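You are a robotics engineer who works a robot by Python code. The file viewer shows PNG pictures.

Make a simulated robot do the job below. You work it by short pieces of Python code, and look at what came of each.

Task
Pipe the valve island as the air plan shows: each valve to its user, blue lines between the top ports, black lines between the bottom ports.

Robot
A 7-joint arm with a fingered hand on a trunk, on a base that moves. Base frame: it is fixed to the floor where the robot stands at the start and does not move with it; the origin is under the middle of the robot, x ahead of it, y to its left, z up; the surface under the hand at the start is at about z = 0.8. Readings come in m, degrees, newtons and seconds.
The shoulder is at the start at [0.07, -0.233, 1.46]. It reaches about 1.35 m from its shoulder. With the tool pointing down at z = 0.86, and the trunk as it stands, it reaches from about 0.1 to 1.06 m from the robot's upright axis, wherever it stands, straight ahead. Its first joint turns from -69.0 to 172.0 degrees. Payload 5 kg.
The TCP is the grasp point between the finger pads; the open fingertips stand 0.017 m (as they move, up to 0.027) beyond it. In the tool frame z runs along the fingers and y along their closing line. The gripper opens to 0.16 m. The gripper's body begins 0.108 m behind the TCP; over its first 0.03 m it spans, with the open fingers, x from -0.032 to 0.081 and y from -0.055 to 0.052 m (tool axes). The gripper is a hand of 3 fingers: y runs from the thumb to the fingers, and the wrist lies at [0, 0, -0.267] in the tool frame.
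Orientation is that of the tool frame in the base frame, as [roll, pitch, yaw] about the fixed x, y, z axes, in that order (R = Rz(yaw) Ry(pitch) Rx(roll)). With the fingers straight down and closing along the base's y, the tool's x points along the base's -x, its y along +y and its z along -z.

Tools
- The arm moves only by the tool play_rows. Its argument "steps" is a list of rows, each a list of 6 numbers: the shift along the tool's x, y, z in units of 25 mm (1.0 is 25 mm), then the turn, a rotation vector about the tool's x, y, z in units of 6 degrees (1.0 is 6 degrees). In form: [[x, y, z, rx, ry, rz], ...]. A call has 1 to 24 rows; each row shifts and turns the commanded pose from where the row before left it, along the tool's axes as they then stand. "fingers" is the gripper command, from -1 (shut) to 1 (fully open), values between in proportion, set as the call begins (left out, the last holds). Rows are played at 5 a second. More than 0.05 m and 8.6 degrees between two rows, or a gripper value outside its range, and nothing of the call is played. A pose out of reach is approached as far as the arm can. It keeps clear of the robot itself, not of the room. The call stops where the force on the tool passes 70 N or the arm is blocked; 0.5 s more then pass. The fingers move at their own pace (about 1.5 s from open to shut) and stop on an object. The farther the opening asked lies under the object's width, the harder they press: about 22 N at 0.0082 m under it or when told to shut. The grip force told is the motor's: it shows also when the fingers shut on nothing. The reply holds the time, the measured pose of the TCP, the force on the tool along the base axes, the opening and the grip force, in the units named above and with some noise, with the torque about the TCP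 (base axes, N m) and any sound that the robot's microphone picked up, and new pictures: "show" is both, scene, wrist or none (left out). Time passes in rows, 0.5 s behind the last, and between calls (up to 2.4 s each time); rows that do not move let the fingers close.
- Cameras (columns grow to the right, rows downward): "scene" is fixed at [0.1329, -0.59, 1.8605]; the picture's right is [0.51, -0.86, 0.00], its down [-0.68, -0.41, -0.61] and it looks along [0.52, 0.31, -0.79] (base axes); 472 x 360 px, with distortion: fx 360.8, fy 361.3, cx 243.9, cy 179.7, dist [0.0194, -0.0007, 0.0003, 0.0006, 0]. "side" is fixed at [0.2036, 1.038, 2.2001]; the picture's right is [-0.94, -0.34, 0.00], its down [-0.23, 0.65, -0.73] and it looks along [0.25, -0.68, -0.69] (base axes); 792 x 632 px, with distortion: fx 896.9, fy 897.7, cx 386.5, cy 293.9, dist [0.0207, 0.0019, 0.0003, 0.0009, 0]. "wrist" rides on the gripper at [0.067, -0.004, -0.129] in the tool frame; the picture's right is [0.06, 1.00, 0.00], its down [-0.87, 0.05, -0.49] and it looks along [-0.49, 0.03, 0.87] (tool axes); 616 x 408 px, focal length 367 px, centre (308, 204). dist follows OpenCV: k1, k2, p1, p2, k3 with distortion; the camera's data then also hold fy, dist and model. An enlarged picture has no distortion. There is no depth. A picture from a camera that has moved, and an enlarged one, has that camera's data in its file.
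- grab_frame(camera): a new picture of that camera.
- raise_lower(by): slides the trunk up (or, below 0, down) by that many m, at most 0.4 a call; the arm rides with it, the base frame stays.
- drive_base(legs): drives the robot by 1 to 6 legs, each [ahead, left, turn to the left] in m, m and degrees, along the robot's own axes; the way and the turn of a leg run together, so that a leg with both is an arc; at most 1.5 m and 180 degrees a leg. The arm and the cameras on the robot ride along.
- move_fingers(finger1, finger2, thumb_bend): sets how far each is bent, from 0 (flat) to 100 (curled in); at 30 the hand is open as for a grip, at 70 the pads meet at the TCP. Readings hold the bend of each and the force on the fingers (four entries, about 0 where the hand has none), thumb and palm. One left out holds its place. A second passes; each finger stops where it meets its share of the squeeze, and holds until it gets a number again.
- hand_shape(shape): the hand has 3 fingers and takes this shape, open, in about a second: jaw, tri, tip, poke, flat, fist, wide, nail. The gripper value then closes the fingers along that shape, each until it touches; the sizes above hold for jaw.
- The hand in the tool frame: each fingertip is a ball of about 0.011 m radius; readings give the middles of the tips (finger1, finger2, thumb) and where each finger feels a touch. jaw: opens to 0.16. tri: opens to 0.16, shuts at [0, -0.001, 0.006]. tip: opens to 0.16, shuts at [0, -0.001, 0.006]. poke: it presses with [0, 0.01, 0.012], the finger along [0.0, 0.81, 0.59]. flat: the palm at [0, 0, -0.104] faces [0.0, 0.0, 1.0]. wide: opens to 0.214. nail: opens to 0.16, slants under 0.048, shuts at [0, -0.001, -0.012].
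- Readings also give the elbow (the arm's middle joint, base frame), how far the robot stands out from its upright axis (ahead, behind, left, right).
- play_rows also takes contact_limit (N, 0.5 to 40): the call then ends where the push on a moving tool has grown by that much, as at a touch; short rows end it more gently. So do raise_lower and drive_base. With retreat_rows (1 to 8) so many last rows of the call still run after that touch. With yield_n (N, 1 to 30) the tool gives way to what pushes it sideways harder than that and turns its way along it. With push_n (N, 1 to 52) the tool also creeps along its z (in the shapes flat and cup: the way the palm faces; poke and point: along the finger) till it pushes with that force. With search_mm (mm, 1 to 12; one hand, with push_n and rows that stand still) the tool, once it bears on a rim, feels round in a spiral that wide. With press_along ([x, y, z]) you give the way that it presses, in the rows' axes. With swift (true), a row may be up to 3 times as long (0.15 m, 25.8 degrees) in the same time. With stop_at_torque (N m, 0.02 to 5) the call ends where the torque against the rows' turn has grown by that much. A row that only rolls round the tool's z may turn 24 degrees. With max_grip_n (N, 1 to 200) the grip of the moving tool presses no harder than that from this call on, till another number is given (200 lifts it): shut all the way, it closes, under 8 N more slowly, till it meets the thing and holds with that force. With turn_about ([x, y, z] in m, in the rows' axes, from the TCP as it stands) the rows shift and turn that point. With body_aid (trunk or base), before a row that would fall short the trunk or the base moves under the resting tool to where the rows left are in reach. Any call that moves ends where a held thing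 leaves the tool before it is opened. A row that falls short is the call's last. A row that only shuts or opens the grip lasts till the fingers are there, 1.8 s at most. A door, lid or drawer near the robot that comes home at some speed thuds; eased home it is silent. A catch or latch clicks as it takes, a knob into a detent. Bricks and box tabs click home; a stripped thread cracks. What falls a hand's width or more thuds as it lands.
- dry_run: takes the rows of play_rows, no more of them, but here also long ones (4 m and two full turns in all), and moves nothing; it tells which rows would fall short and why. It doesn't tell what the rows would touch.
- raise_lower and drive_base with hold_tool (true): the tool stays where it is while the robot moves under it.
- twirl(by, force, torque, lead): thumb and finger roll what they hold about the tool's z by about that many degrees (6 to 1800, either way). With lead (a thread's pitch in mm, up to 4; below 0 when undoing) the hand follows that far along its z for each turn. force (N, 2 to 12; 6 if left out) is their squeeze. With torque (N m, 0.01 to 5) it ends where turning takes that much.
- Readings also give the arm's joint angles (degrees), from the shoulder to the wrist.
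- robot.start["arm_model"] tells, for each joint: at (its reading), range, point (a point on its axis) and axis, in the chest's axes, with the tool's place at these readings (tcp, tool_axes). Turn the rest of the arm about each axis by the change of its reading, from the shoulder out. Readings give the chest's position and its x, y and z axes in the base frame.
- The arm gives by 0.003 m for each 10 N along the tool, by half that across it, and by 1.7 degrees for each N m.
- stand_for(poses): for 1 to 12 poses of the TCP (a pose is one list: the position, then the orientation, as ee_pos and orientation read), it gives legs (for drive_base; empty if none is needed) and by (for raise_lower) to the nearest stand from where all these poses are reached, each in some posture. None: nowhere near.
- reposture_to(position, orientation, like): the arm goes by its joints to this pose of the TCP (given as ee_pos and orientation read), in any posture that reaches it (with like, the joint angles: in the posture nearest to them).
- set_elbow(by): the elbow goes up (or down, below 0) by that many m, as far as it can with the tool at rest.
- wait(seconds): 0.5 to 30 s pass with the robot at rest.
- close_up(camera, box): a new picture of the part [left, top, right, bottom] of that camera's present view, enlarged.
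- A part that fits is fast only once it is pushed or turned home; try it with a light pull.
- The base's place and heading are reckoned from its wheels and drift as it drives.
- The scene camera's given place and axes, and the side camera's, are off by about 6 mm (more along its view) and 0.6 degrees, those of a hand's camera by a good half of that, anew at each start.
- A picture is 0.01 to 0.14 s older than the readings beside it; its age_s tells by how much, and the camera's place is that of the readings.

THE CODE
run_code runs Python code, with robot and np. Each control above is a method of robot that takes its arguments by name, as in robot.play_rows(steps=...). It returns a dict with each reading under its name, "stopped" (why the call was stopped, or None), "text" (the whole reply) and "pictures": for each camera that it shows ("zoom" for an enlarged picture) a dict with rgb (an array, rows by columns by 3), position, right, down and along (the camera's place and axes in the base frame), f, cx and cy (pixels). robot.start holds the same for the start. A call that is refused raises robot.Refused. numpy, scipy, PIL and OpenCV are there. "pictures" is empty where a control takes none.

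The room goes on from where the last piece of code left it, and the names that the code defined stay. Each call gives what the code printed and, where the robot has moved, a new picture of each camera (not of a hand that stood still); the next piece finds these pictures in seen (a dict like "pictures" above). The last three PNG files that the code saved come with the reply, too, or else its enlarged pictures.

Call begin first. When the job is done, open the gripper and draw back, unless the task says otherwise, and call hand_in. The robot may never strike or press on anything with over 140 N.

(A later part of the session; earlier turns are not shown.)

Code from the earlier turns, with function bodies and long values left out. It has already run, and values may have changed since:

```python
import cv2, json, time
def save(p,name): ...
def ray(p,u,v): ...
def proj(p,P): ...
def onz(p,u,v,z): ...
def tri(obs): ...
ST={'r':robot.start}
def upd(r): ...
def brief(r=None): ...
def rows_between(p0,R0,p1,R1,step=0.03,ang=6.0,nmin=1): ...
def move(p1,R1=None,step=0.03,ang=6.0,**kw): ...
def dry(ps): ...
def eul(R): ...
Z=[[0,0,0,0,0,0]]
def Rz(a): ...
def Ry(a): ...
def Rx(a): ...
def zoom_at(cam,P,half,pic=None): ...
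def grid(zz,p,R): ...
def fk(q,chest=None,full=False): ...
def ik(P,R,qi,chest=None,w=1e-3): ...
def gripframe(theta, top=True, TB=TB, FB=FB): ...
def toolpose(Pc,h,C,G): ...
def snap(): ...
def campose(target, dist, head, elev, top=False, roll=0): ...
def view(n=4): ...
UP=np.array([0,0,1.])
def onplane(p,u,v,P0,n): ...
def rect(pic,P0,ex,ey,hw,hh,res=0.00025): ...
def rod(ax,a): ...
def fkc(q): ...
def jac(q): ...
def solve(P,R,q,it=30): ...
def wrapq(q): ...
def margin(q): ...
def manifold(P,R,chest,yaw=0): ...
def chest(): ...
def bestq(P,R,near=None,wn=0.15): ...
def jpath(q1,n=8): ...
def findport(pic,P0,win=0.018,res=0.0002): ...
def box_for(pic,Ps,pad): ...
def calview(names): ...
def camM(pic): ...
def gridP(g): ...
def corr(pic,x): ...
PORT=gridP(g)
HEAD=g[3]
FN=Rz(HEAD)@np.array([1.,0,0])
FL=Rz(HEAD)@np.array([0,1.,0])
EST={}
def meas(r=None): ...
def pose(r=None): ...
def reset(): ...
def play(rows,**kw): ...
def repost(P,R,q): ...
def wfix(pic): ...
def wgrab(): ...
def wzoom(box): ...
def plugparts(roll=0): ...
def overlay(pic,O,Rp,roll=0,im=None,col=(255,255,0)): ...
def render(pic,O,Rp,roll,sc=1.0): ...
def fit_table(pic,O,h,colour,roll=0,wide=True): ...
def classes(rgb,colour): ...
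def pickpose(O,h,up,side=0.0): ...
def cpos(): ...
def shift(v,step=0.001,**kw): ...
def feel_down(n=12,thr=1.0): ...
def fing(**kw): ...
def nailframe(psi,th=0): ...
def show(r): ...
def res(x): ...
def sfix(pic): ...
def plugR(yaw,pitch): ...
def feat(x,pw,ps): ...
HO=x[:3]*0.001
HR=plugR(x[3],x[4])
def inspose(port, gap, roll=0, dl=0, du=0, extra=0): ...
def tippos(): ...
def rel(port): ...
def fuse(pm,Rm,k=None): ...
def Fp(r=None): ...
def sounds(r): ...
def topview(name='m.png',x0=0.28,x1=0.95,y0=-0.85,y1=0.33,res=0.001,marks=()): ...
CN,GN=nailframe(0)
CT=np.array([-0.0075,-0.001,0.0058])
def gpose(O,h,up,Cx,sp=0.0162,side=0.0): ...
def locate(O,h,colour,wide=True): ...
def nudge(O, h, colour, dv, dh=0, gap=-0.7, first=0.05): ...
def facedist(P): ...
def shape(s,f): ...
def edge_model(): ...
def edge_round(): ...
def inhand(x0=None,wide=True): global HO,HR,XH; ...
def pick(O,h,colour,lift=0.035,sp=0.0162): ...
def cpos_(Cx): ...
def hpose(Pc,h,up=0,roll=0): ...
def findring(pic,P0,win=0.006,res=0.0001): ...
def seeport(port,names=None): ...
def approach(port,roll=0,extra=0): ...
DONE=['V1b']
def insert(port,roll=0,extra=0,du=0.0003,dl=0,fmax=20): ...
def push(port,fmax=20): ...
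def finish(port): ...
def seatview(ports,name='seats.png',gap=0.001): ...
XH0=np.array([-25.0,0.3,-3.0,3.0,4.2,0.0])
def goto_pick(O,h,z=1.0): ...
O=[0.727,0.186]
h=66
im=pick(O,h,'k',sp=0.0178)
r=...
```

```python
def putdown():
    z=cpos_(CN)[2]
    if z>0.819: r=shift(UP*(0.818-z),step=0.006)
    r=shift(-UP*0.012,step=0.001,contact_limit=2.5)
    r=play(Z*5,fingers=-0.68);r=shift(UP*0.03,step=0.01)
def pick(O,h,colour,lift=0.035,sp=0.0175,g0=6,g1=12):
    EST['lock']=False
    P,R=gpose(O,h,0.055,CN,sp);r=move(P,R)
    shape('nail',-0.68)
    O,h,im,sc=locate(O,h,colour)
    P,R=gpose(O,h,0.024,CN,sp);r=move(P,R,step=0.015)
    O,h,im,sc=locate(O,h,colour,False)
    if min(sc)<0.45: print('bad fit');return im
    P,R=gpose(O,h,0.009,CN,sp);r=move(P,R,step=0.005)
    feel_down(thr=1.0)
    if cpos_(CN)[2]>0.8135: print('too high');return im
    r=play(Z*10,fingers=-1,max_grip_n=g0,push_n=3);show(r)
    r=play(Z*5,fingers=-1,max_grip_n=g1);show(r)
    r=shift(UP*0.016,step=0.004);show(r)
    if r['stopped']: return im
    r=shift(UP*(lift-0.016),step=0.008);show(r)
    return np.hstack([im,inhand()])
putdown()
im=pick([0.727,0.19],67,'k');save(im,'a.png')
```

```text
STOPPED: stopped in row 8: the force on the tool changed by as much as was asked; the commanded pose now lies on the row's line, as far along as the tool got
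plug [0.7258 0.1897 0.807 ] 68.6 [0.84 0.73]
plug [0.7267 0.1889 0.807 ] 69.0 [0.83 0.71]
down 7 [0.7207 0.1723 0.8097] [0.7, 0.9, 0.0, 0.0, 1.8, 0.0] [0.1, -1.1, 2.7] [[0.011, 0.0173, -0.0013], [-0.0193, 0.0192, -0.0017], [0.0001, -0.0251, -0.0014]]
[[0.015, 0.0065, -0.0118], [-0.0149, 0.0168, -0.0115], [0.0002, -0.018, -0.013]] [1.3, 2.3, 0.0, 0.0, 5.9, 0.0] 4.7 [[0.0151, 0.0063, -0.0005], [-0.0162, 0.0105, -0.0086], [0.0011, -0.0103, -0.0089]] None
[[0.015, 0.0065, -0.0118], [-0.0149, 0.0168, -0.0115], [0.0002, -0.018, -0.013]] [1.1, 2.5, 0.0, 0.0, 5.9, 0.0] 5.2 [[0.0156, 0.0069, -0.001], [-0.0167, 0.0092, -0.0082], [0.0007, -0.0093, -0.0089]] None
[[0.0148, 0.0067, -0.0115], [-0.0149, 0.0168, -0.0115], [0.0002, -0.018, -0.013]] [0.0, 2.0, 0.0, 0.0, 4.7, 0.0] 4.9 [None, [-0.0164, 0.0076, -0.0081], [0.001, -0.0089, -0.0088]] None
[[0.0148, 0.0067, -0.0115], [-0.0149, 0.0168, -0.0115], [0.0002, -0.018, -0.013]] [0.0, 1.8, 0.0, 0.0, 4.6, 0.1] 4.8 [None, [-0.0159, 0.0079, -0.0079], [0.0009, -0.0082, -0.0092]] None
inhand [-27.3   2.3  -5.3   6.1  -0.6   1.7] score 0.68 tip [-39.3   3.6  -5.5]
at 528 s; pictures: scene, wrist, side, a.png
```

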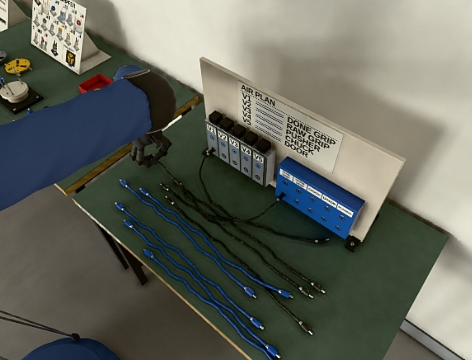

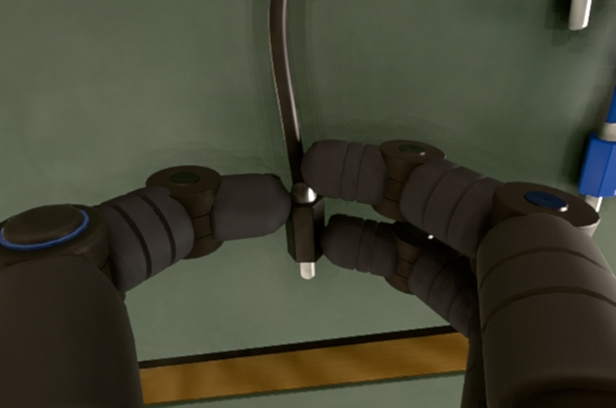

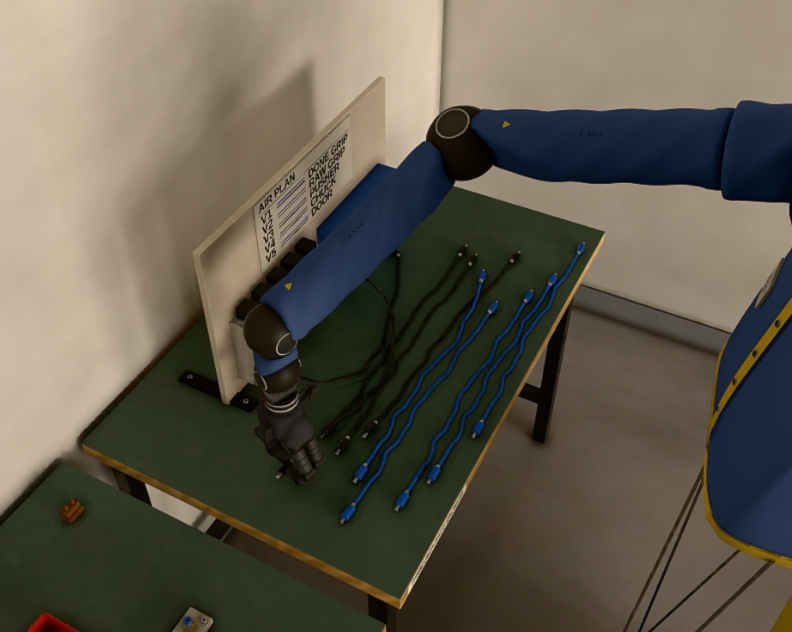

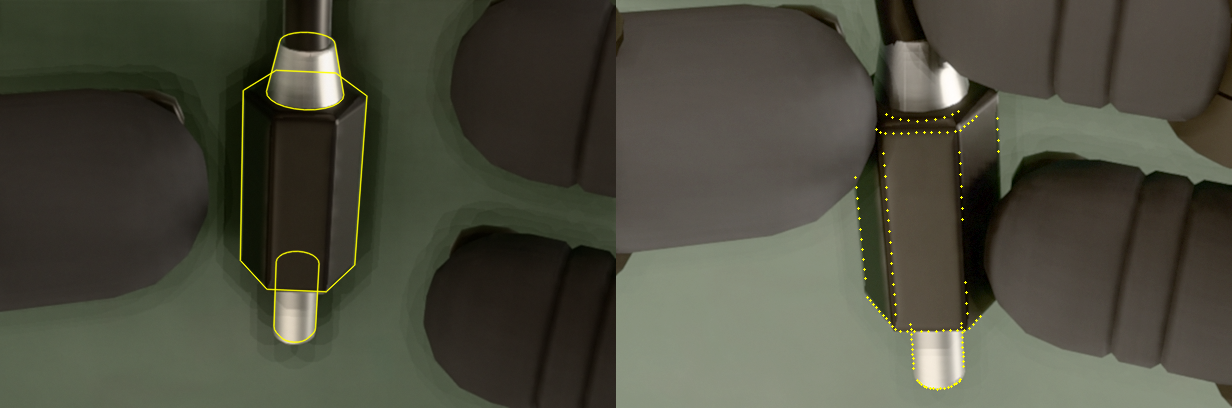

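```python
def approach(port,roll=0):
    global EX
    EST['lock']=False;EX=max(0,4.5-XH[4])
    P,R=inspose(port,0.06,roll,extra=EX);r=move(P+UP*0.015,R,step=0.015,ang=4);show(r)
    if r['stopped']: return wgrab()['rgb']
    a=inhand(XH);EX=max(0,4.5-XH[4])
    P,R=inspose(port,0.022,roll,extra=EX);r=move(P,R,step=0.008,contact_limit=4);show(r);brief()
    b=seeport(port)
    return a if b is None else np.hstack([a,b])
def inspose(port,gap,roll=0,dl=0,du=0,extra=0):
    Rp=Rz(HEAD)@Rx(roll)@Ry(-extra);R=Rp@HR.T
    tip=PORT[port]-FN*gap+FL*dl+UP*du
    return tip-R@(HO+HR[:,0]*0.012),R
r=shift(UP*0.09,step=0.015);show(r)
r=move(*hpose([0.70,0.03,0.96],20,3,10),step=0.015,ang=4);show(r)
im=approach('V2b',28);save(im,'a.png');save(zoom_at('side',PORT['V2b']+UP*0.02,80),'b.png')
```

```text
[[0.0148, 0.0067, -0.0115], [-0.0149, 0.0168, -0.0115], [0.0002, -0.018, -0.013]] [0.1, 2.0, 0.1, 0.0, 4.7, 0.0] 4.9 [None, [-0.016, 0.0087, -0.0082], [0.0016, -0.0094, -0.0085]] None
[[0.0148, 0.0067, -0.0115], [-0.0149, 0.0168, -0.0115], [0.0002, -0.018, -0.013]] [0.0, 1.8, 0.0, 0.0, 4.7, 0.0] 5.2 [None, [-0.016, 0.008, -0.0082], [0.0007, -0.0087, -0.0086]] None
[[0.0148, 0.0067, -0.0115], [-0.0149, 0.0168, -0.0115], [0.0002, -0.018, -0.013]] [0.0, 1.8, 0.0, 0.0, 4.7, 0.0] 5.1 [None, [-0.016, 0.0084, -0.0075], [0.001, -0.0095, -0.0091]] None
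inhand [-27.5   2.4  -5.    6.4  -0.7   1.1] score 0.74 tip [-39.4   3.7  -5.1]
[[0.0148, 0.0067, -0.0115], [-0.0149, 0.0168, -0.0115], [0.0002, -0.018, -0.013]] [0.0, 1.7, 0.0, 0.0, 4.6, 0.0] 5.2 [None, [-0.0162, 0.0084, -0.0083], [0.0016, -0.0085, -0.0088]] None
t 537.4 p [0.7833, -0.0561, 0.8661] o [151.4, 0.8, 164.3] F [-0.7, -0.1, -0.9] gap 0.0062 g 5.2 q [65.9, 39.1, -88.4, 71.8, -50.0, 6.3, 44.5] stop None
seen {'V2b': 0.69, 'V3b': 0.72} corr [-0.3 -0.4 -1.3] rel [-22.5  -0.7  -2.1]
at 537 s; pictures: scene, wrist, side, a.png, b.png
```

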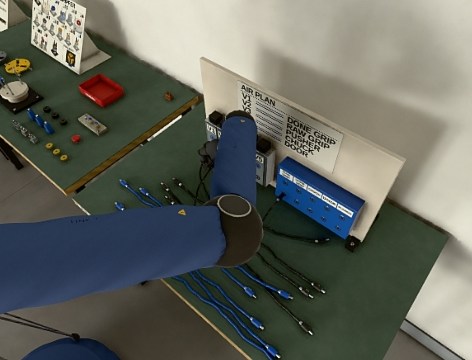

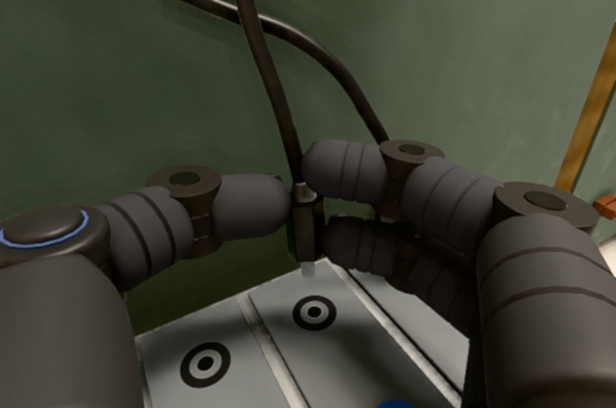

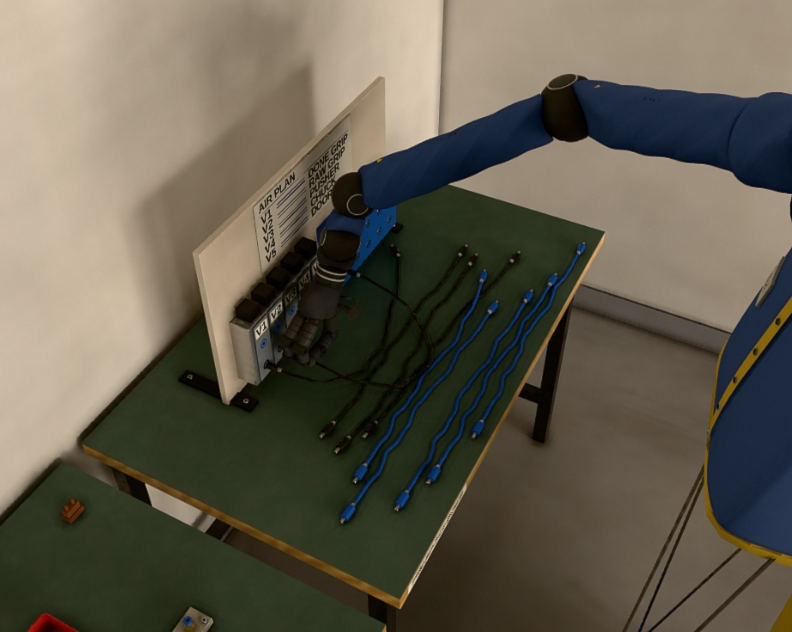

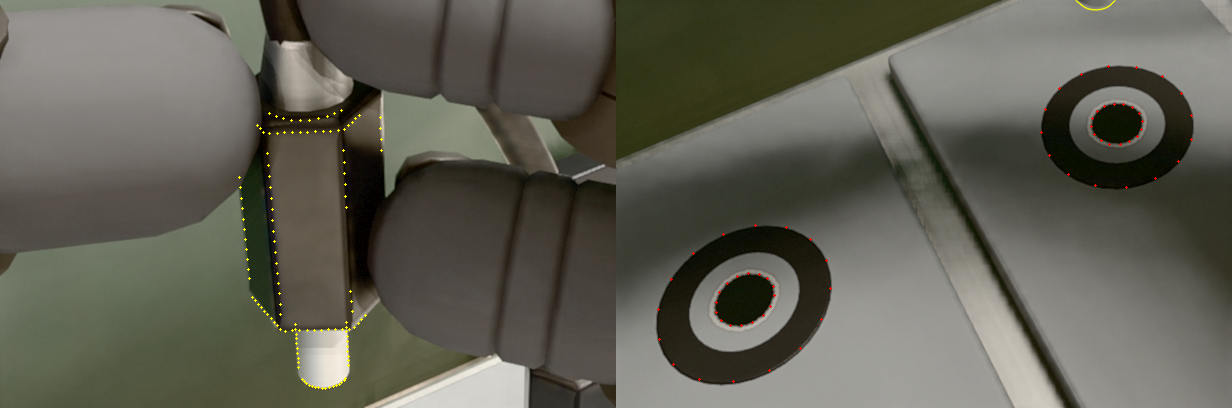

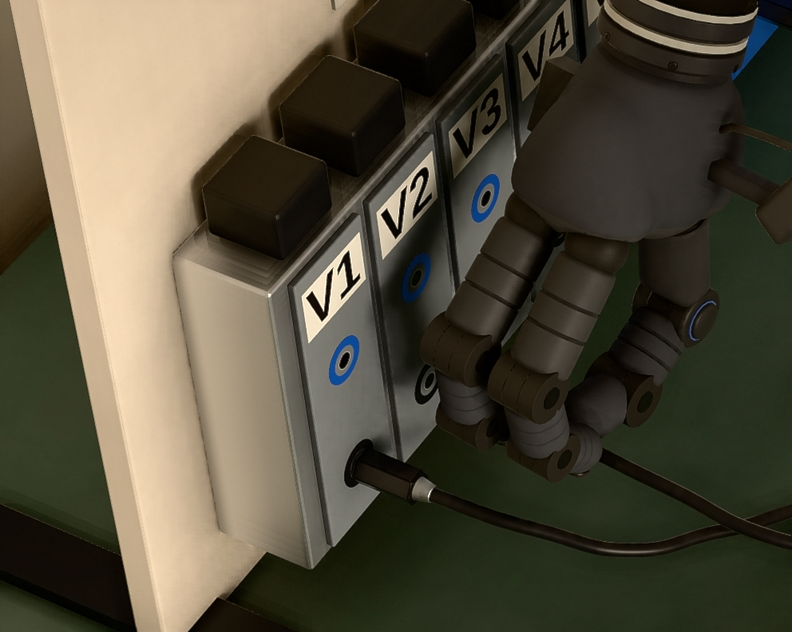

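```python
ok=insert('V2b',28,EX)
if ok: finish('V2b')
else: save(inhand(XH),'a.png')
```

```text
seen {'V2b': 0.67, 'V3b': 0.7} corr [1.  0.2 0.2] rel [-11.    0.3   0.5]
0:1,-0,0 1:-0,1,-0 2:-2,0,0 3:-4,2,0 4:-6,-1,1
[0.1, 4.8, 0.0, 0.0, 11.9, 0.0] [0.0, -0.04, -0.01] [None, [-0.0196, 0.0075, -0.004], [0.0011, -0.0071, -0.0079]] [4.  0.  0.3]
inhand [-25.5   2.9  -5.8   7.3   0.2   4.7] score 0.54 tip [-37.4   4.4  -5.7]
at 543 s; pictures: scene, wrist, side, a.png
```

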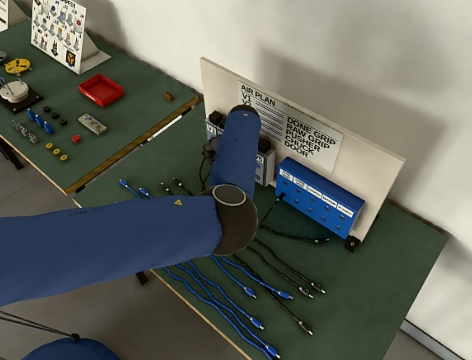

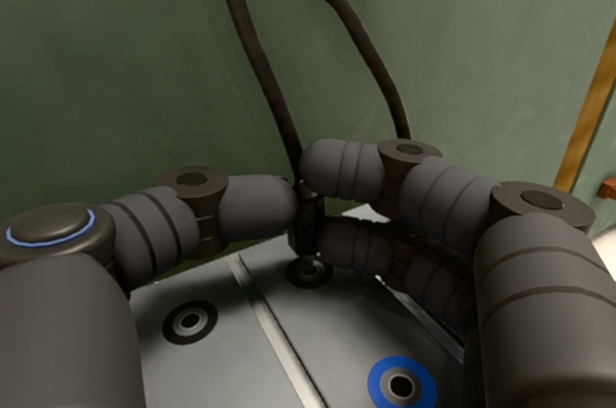

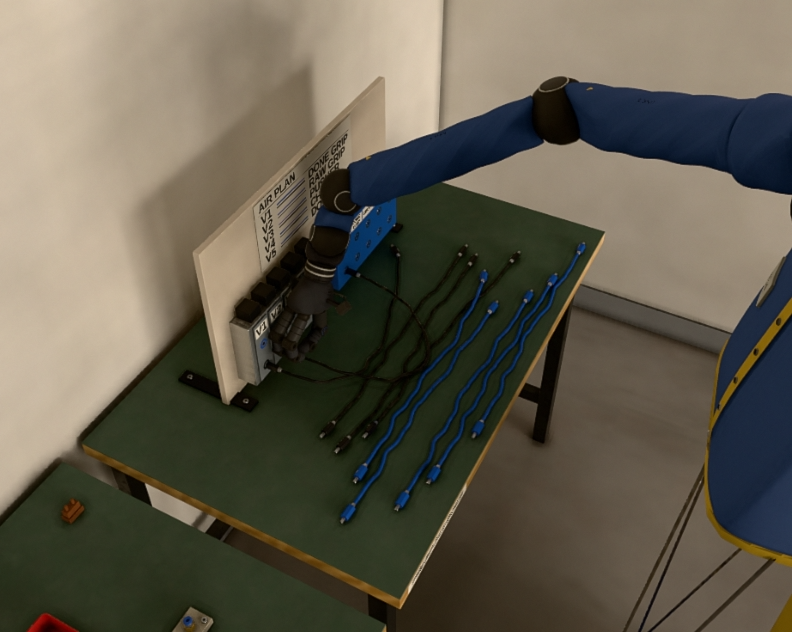

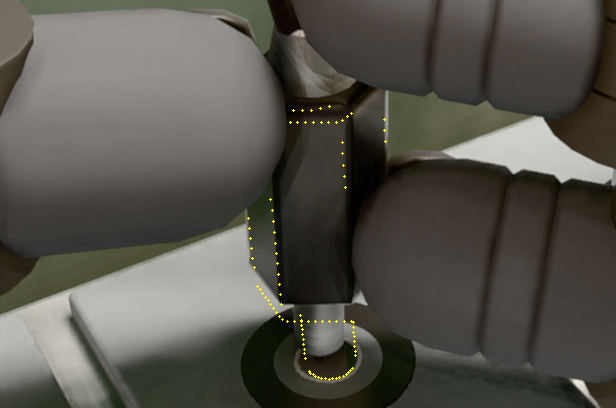

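```python
r=shift(-FN*0.045,step=0.005);show(r)
XH=XH0.copy()
im=approach('V2b',28);save(im,'a.png')
ok=insert('V2b',28,EX)
if ok: finish('V2b')
else: save(inhand(XH),'b.png')
```

```text
[[0.0148, 0.0067, -0.0115], [-0.0153, 0.0154, -0.0117], [-0.0007, -0.0145, -0.0135]] [0.1, 4.3, 0.0, 0.0, 11.3, 0.1] 12.4 [None, [-0.0188, 0.0086, -0.0036], [0.0012, -0.0067, -0.0065]] None
[[0.0148, 0.0067, -0.0115], [-0.0153, 0.0154, -0.0117], [-0.0007, -0.0145, -0.0135]] [0.0, 4.4, 0.0, 0.0, 11.3, 0.0] 12.2 [None, [-0.0189, 0.0085, -0.0045], [0.0012, -0.0075, -0.0067]] None
inhand [-25.3   2.   -2.8   4.    3.9  -2.5] score 0.73 tip [-37.3   2.8  -1.9]
[[0.0148, 0.0067, -0.0115], [-0.0153, 0.0154, -0.0117], [-0.0007, -0.0145, -0.0135]] [0.0, 4.2, 0.0, 0.0, 11.3, 0.0] 11.8 [None, [-0.0198, 0.008, -0.0045], [0.0014, -0.0066, -0.0067]] None
t 547.9 p [0.7852, -0.0583, 0.8701] o [151.8, 2.0, 165.9] F [-0.6, 0.1, -0.9] gap 0.0029 g 11.8 q [66.8, 40.0, -87.2, 73.4, -51.9, 5.4, 43.1] stop None
seen {'V2b': 0.71, 'V3b': 0.71} corr [-0.4 -0.6 -1. ] rel [-22.7  -0.9  -1.3]
seen {'V2b': 0.68, 'V3b': 0.69} corr [0.1 0.3 0.6] rel [-11.9   0.3   0.9]
-0:0,0,-0 1:-1,0,-1 2:-0,-0,-2 3:-2,2,-1 4:-4,2,-0 5:-4,0,-0 6:-2,0,0 7:-4,-0,0 8:-5,-1,0 9:-7,-0,-1 10:-9,-1,1 11:-9,-0,0 12:-11,0,1 13:-13,0,0 14:-14,-1,-0 15:-16,-2,-0 16:-17,-2,-1 17:-18,-1,-1 12:-20,0,2['heard: snap']
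[0.1, 17.7, 0.0, 0.0, 13.6, 0.0] [-0.08, -0.58, 0.34] [None, [-0.0231, 0.041, -0.0184], [-0.0003, -0.007, -0.0074]] [12.4  1.2  0.1]
pull [np.float64(-23.1), np.float64(-20.6), np.float64(-18.2), np.float64(-16.5), np.float64(-11.8), np.float64(-10.6), np.float64(-7.0), np.float64(-6.7), np.float64(-3.0), np.float64(3.5), np.float64(3.7)] False
at 563 s; pictures: scene, wrist, side, a.png
```

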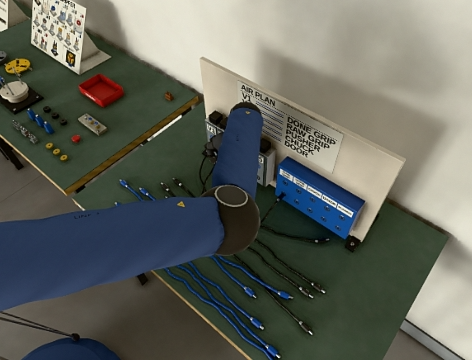

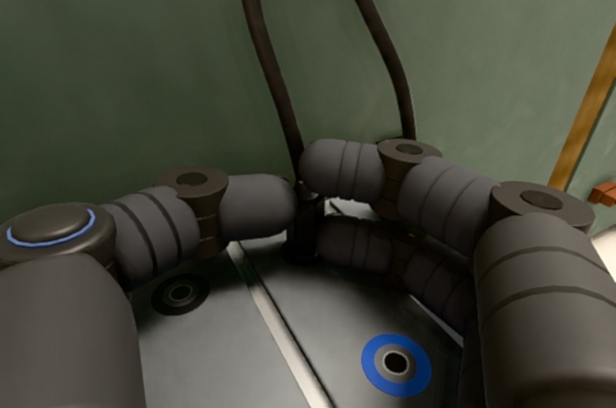

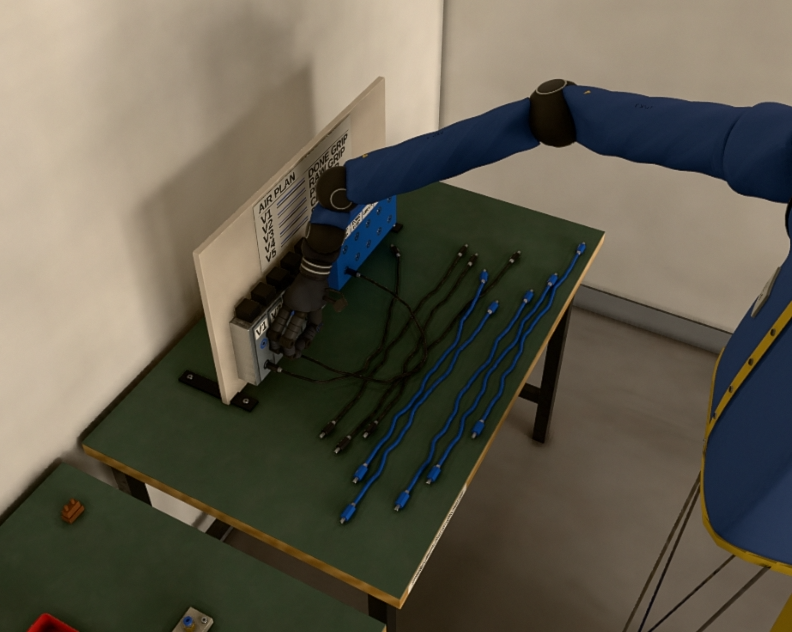

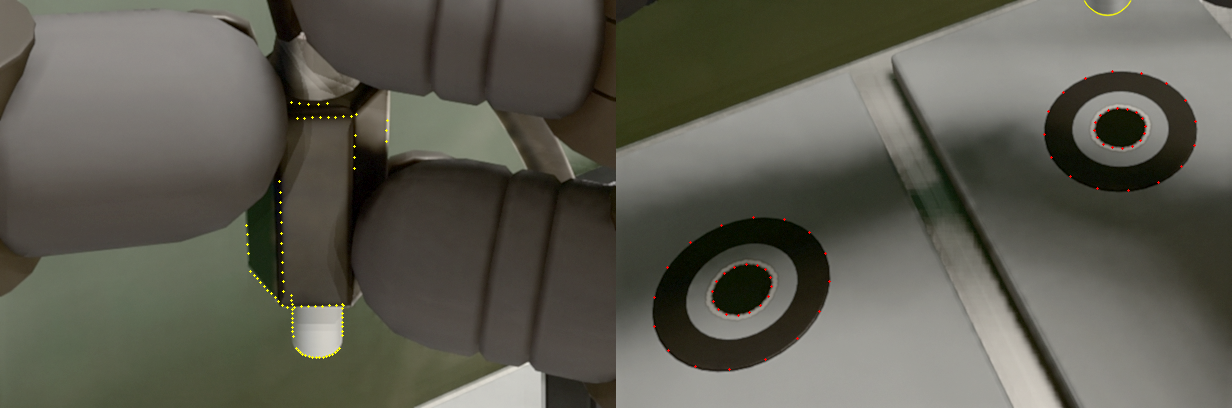

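```python
def release(port):
    r=play(Z*5,fingers=-0.68);print(r['finger forces'],Fp(),sounds(r))
    p,R=pose();r=shift(-FN*0.004,step=0.002);r=shift(-R[:,2]*0.035-FN*0.015,step=0.008);print(Fp(),sounds(r))
    EST['lock']=False
    r=shift(UP*0.07-FN*0.08,step=0.02);DONE.append(port)
def finish(port):
    log=[]
    for i in range(16):
        r=shift(-FN*0.001);log.append(float(Fp()[0]))
        if Fp()[0]>4.5 or sounds(r): break
    held=Fp()[0]>4.5;print('pull',log,held,sounds(r))
    if not held: return False
    r=shift(FN*0.0014);print('seat',rel(port),Fp())
    release(port);return True
if finish('V2b'): seatview(['V1b','V2b','U1b']);topview()
```

```text
pull [5.0] True []
seat [8.8 1.3 1.8] [ 2.  -0.7 -2. ]
[0.0, 0.9, 0.1, 0.1, 0.1, 0.0] [-0.1 -0.2 -0.4] []
[ 0.4  0.4 -1.3] []
at 570 s; pictures: scene, wrist, side, seats.png, m.png
```

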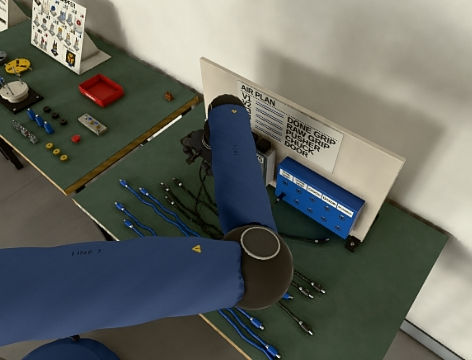

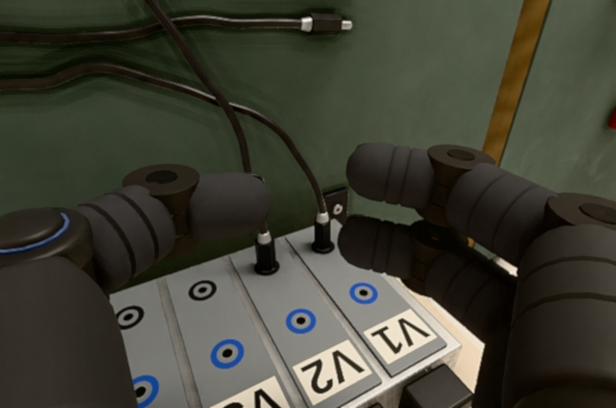

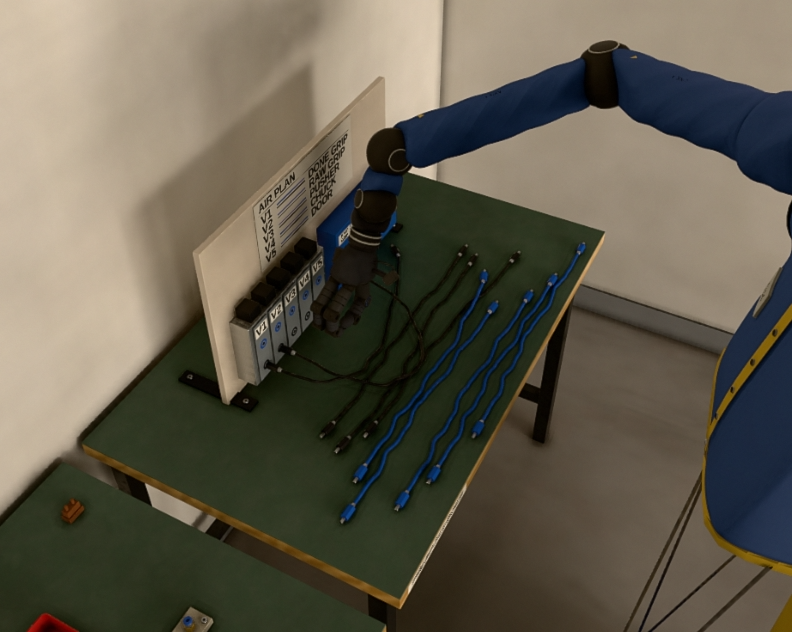

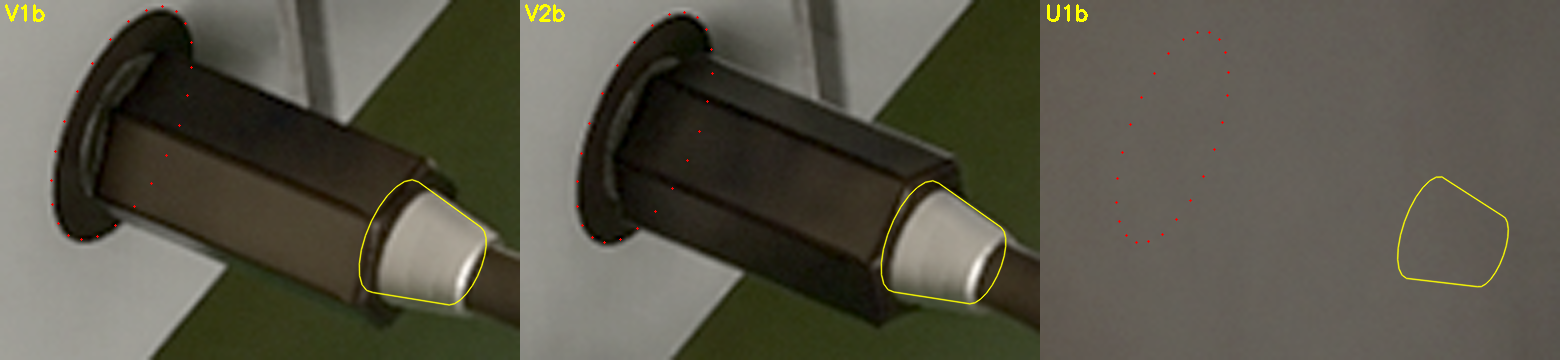

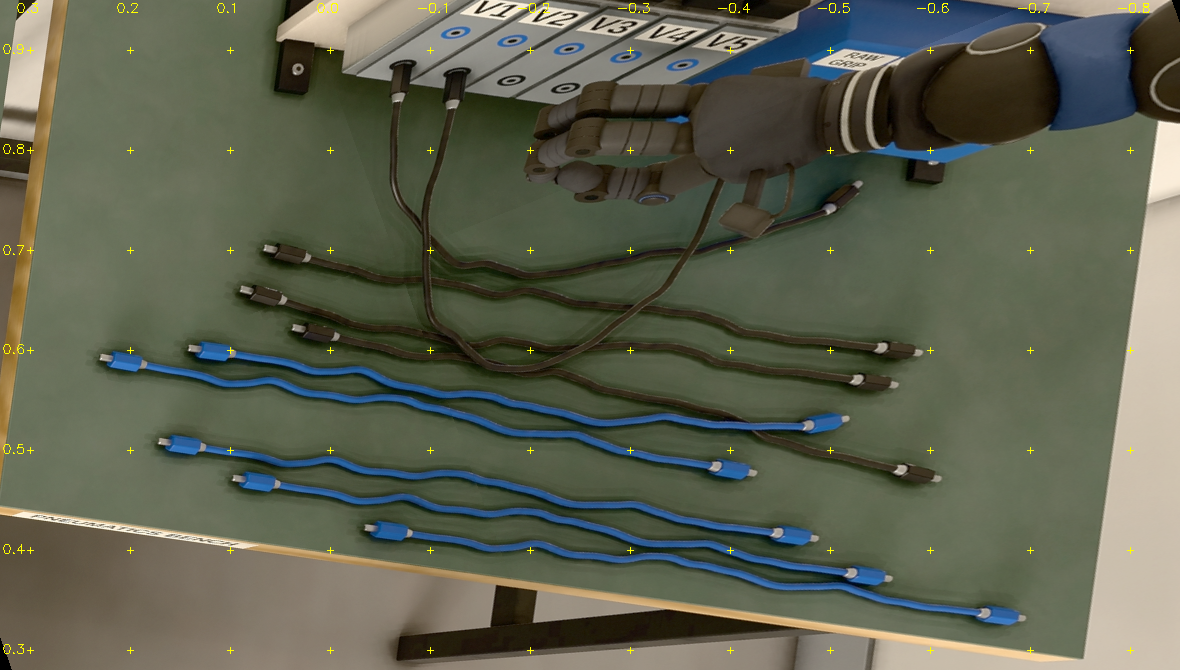

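```python
def hookpose(P,h,z,tilt=22):
    # finger1's tip is the lowest point; h is the heading of the hand's front
    R=Rz(h)@Ry(-tilt)@GN.T
    return np.array([P[0],P[1],z])-R@np.array([0.015,0.013,0.006]),R
r=move(*hookpose([0.68,-0.445],HEAD,0.98));shape('tip',-0.96);print(ST['r']['fingertips'])
r=move(*hookpose([0.742,-0.448],HEAD,0.86),step=0.015,contact_limit=4);brief()
wp=wgrab();im=wp['rgb'].copy()
for X in ([0.742,-0.448,0.803],[0.70,-0.448,0.803]):
    u,v=proj(wp,np.array(X))[0];cv2.circle(im,(int(u),int(v)),3,(255,0,0),-1)
save(im,'a.png')
```

```text
[[0.015, 0.0119, 0.0065], [-0.0145, 0.0122, 0.006], [0.0001, -0.0128, 0.0049]]
t 587.4 p [0.7497, -0.4626, 0.8705] o [-179.9, 21.6, 171.8] F [-0.6, -0.4, -0.1] gap 0.0025 g 0.0 q [68.8, 60.4, -93.6, 77.7, -45.7, -14.4, 21.2] stop None
at 587 s; pictures: scene, wrist, side, a.png
```

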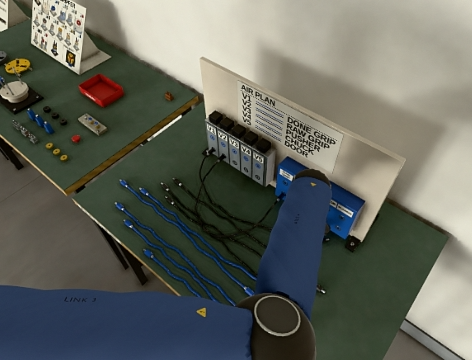

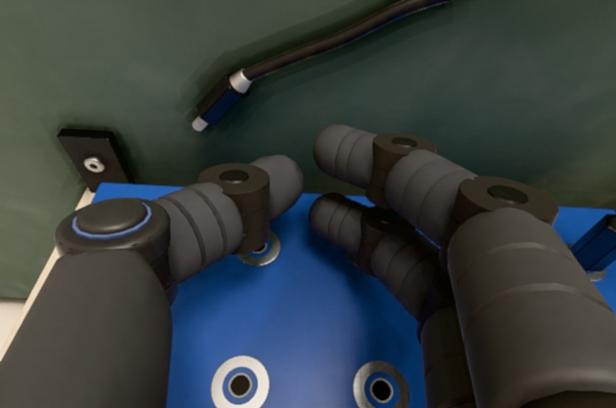

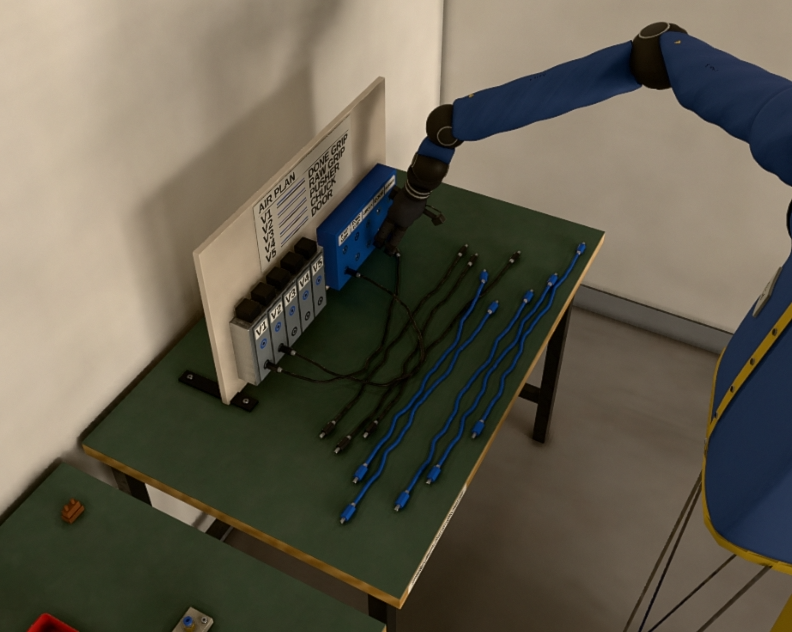

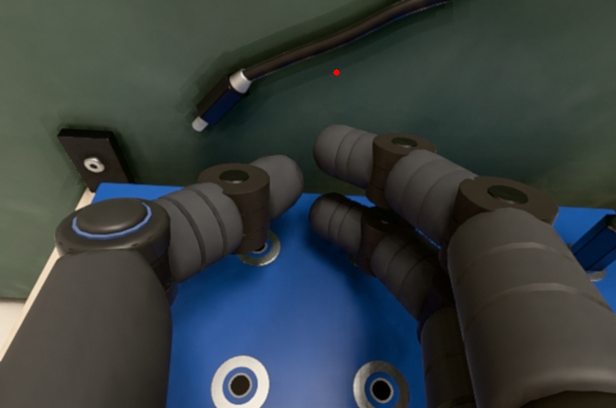

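```python
r=move(*hookpose([0.741,-0.450],HEAD,0.82),step=0.01,contact_limit=4)
feel_down(n=14,thr=0.6)
r=shift(UP*0.0012)
r=shift([0.001,-0.008,0],step=0.004)
r=shift([-0.075,-0.008,0],step=0.005);print(r['ft_force'],r['finger forces'])
r=shift([0.004,0,0],step=0.004);r=shift(UP*0.12,step=0.02)
topview()
```

```text
down 9 [ 0.7521 -0.4659  0.8378] [2.5, 0.0, 0.0, 0.0, 0.1, 0.0] [0.0, 1.3, 3.0] [[0.0211, 0.0098, 0.0181], None, None]
[0.1, 0.3, 0.7] [0.4, 0.1, 0.0, 0.1, 0.0, 0.0]
at 602 s; pictures: scene, wrist, side, m.png
```

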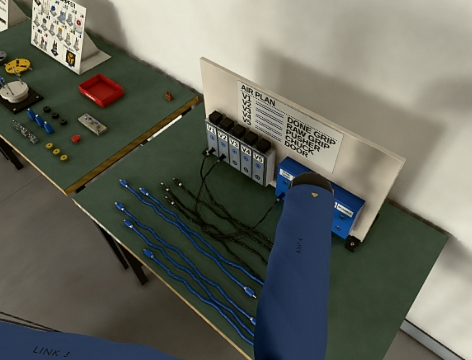

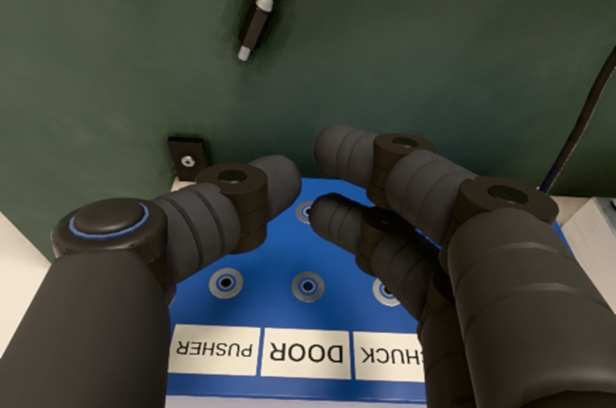

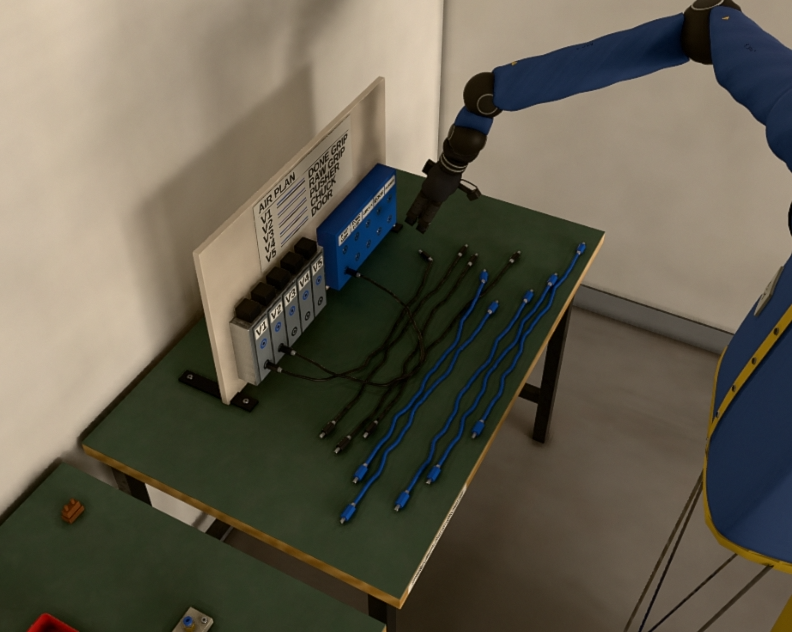

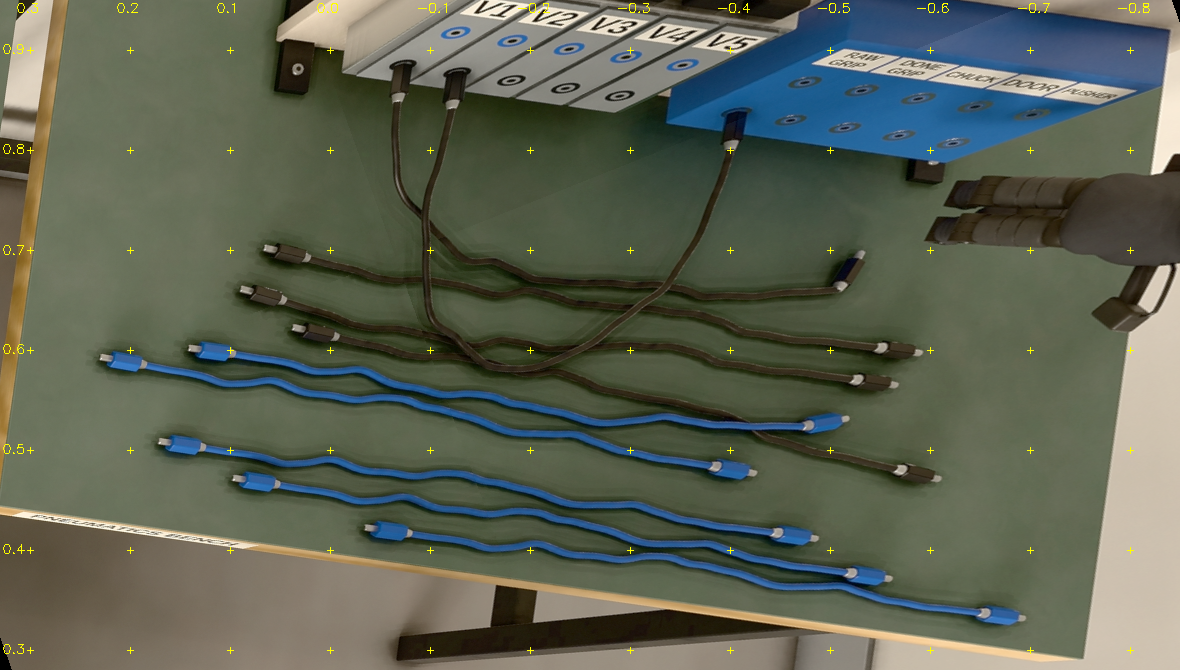

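```python
def nudge(O,h,colour,dv,dh=0,gap=-0.70,first=0.05,sp=0.0162,over=0.004):
    P,R=gpose(O,h,first,CT,sp);r=move(P,R)
    shape('tip',gap)
    O,h,im,sc=locate(O,h,colour)
    if min(sc)<0.45: print('bad fit');return O,h,im
    P,R=gpose(O,h,0.02,CT,sp);r=move(P,R,step=0.015)
    P,R=gpose(O,h,0.008,CT,sp);r=move(P,R,step=0.004,contact_limit=4)
    dv=np.array([dv[0],dv[1],0.])
    P,R=gpose(O+dv*(1+over/np.linalg.norm(dv)),h+dh,0.008,CT,sp);r=move(P,R,step=0.005,ang=4);print('F',r['ft_force'],r['finger forces'])
    P,R=gpose(O+dv,h+dh,0.008,CT,sp);r=move(P,R,step=0.005)
    r=shift(UP*0.05,step=0.015)
    O,h,im2,sc=locate(O+dv,h+dh,colour)
    return O,h,np.hstack([im,im2])
O,h,im=nudge([0.688,-0.525],-32,'k',[-0.013,-0.018],dh=-45,sp=0.003);save(im,'a.png')
```

```text
plug [ 0.6864 -0.5221  0.807 ] -33.2 [0.68 0.57]
F [0.0, 0.2, -0.3] [0.0, 0.1, 0.1, 0.0, 0.0, 0.0]
plug [ 0.6799 -0.529   0.807 ] -62.1 [0.76 0.57]
at 612 s; pictures: scene, wrist, side, a.png
```

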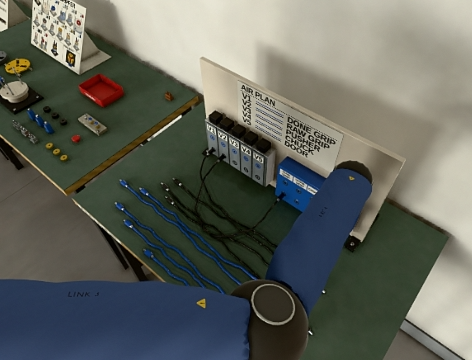

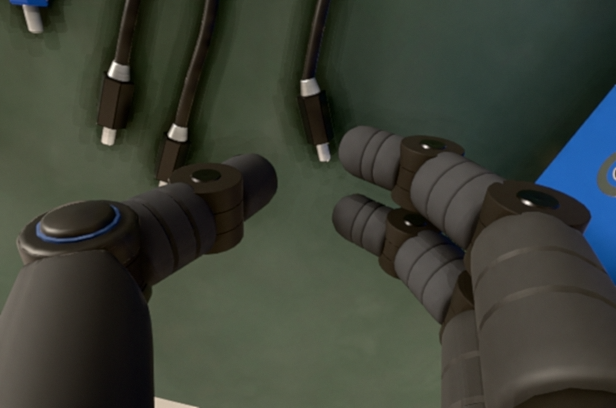

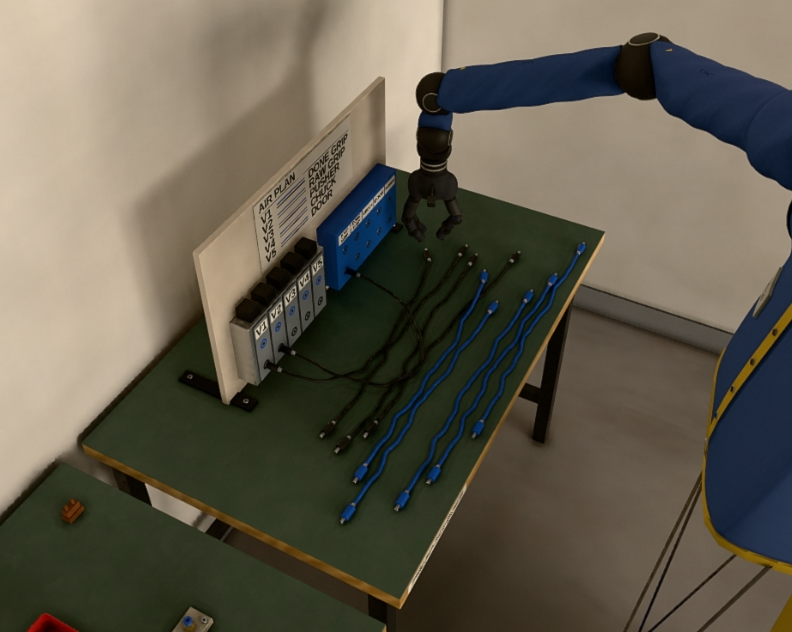

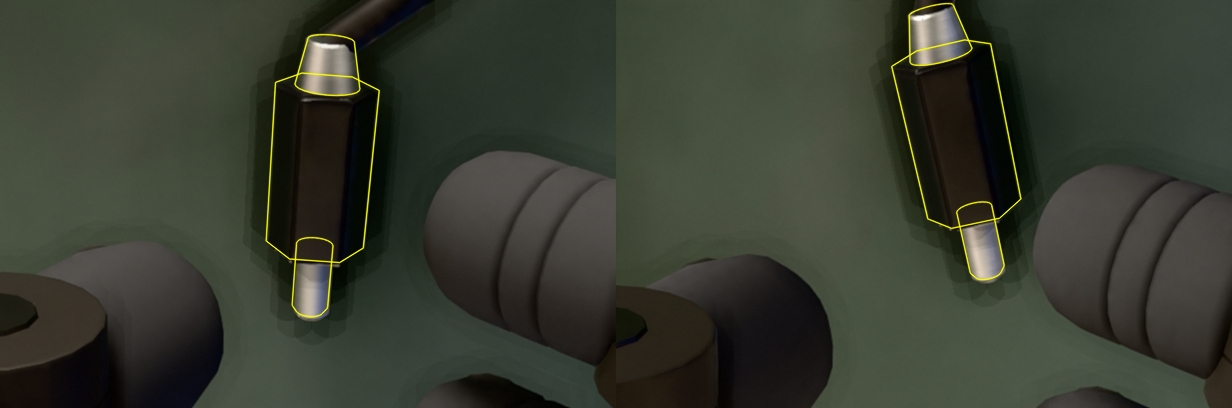

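```python
def pick(O,h,colour,lift=0.035,sp=0.0175,g0=6,g1=12):
    EST['lock']=False
    P,R=gpose(O,h,0.055,CN,sp);r=move(P,R)
    shape('nail',-0.68)
    O,h,im,sc=locate(O,h,colour)
    P,R=gpose(O,h,0.024,CN,sp);r=move(P,R,step=0.015)
    O,h,im,sc=locate(O,h,colour,False)
    if min(sc)<0.45: print('bad fit');return False,im
    P,R=gpose(O,h,0.009,CN,sp);r=move(P,R,step=0.005)
    feel_down(thr=1.0)
    if cpos_(CN)[2]>0.8135: print('too high');return False,im
    r=play(Z*10,fingers=-1,max_grip_n=g0,push_n=3);show(r)
    r=shift(UP*0.016,step=0.004)
    if r['stopped']: return False,im
    r=play(Z*6,fingers=-1,max_grip_n=g1)
    r=shift(UP*(lift-0.016),step=0.008);show(r)
    if r['stopped'] or max(r['finger forces'])<2: return False,im
    return True,np.hstack([im,inhand()])
ok,im=pick(O,h,'k');save(im,'a.png')
if ok:
    r=shift(UP*0.04,step=0.012)
    im=approach('U2b',28);save(im,'b.png')
```

```text
plug [ 0.6777 -0.5298  0.807 ] -62.0 [0.64 0.6 ]
plug [ 0.6788 -0.5289  0.807 ] -62.0 [0.71 0.61]
down 7 [ 0.6704 -0.5145  0.8101] [0.5, 1.2, 0.1, 0.1, 0.5, 0.0] [0.3, -1.0, 1.2] [[0.0143, 0.0171, -0.0006], [-0.0145, 0.0172, -0.0009], [0.0007, -0.025, -0.001]]
[[0.0146, 0.0067, -0.0121], [-0.015, 0.0155, -0.0121], [0.0001, -0.0188, -0.0143]] [1.0, 3.3, 0.0, 0.0, 6.1, 0.1] 6.7 [[0.0155, 0.0077, -0.0011], [-0.0148, 0.0081, -0.0079], [0.0, -0.0112, -0.0088]] None
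[[0.0148, 0.0074, -0.0107], [-0.0146, 0.0138, -0.0124], [0.0, -0.0176, -0.0123]] [0.0, 5.6, 0.0, 0.1, 11.0, 0.1] 11.8 [None, [-0.0152, 0.0055, -0.0102], [0.0003, -0.0088, -0.0098]] None
inhand [-28.2  -0.6  -5.4   0.5  -0.5   8.5] score 0.62 tip [-40.2  -0.5  -5.6]
[[0.0148, 0.0074, -0.0107], [-0.0146, 0.0138, -0.0124], [0.0, -0.0176, -0.0123]] [0.1, 5.6, 0.1, 0.1, 11.3, 0.0] 11.9 [None, [-0.0152, 0.0062, -0.0097], [0.0008, -0.0081, -0.0104]] None
inhand [-27.7  -0.6  -5.8   0.5  -0.7   7. ] score 0.69 tip [-39.7  -0.5  -6. ]
[[0.0148, 0.0074, -0.0107], [-0.0146, 0.0138, -0.0124], [0.0, -0.0176, -0.0123]] [0.0, 5.4, 0.0, 0.1, 11.1, 0.1] 12.1 [None, [-0.0153, 0.0063, -0.0105], [-0.0002, -0.0082, -0.0099]] None
t 637.4 p [0.7407, -0.3726, 0.8684] o [151.7, 3.6, 169.2] F [-0.1, 0.0, -0.3] gap 0.0038 g 12.1 q [64.9, 54.0, -85.0, 61.3, -57.6, 20.3, 17.2] stop None
seen {'U2b': 0.81, 'U3b': 0.8} corr [0.3 0.6 0.3] rel [-21.4   0.4   0.5]
at 637 s; pictures: scene, wrist, side, a.png, b.png
```

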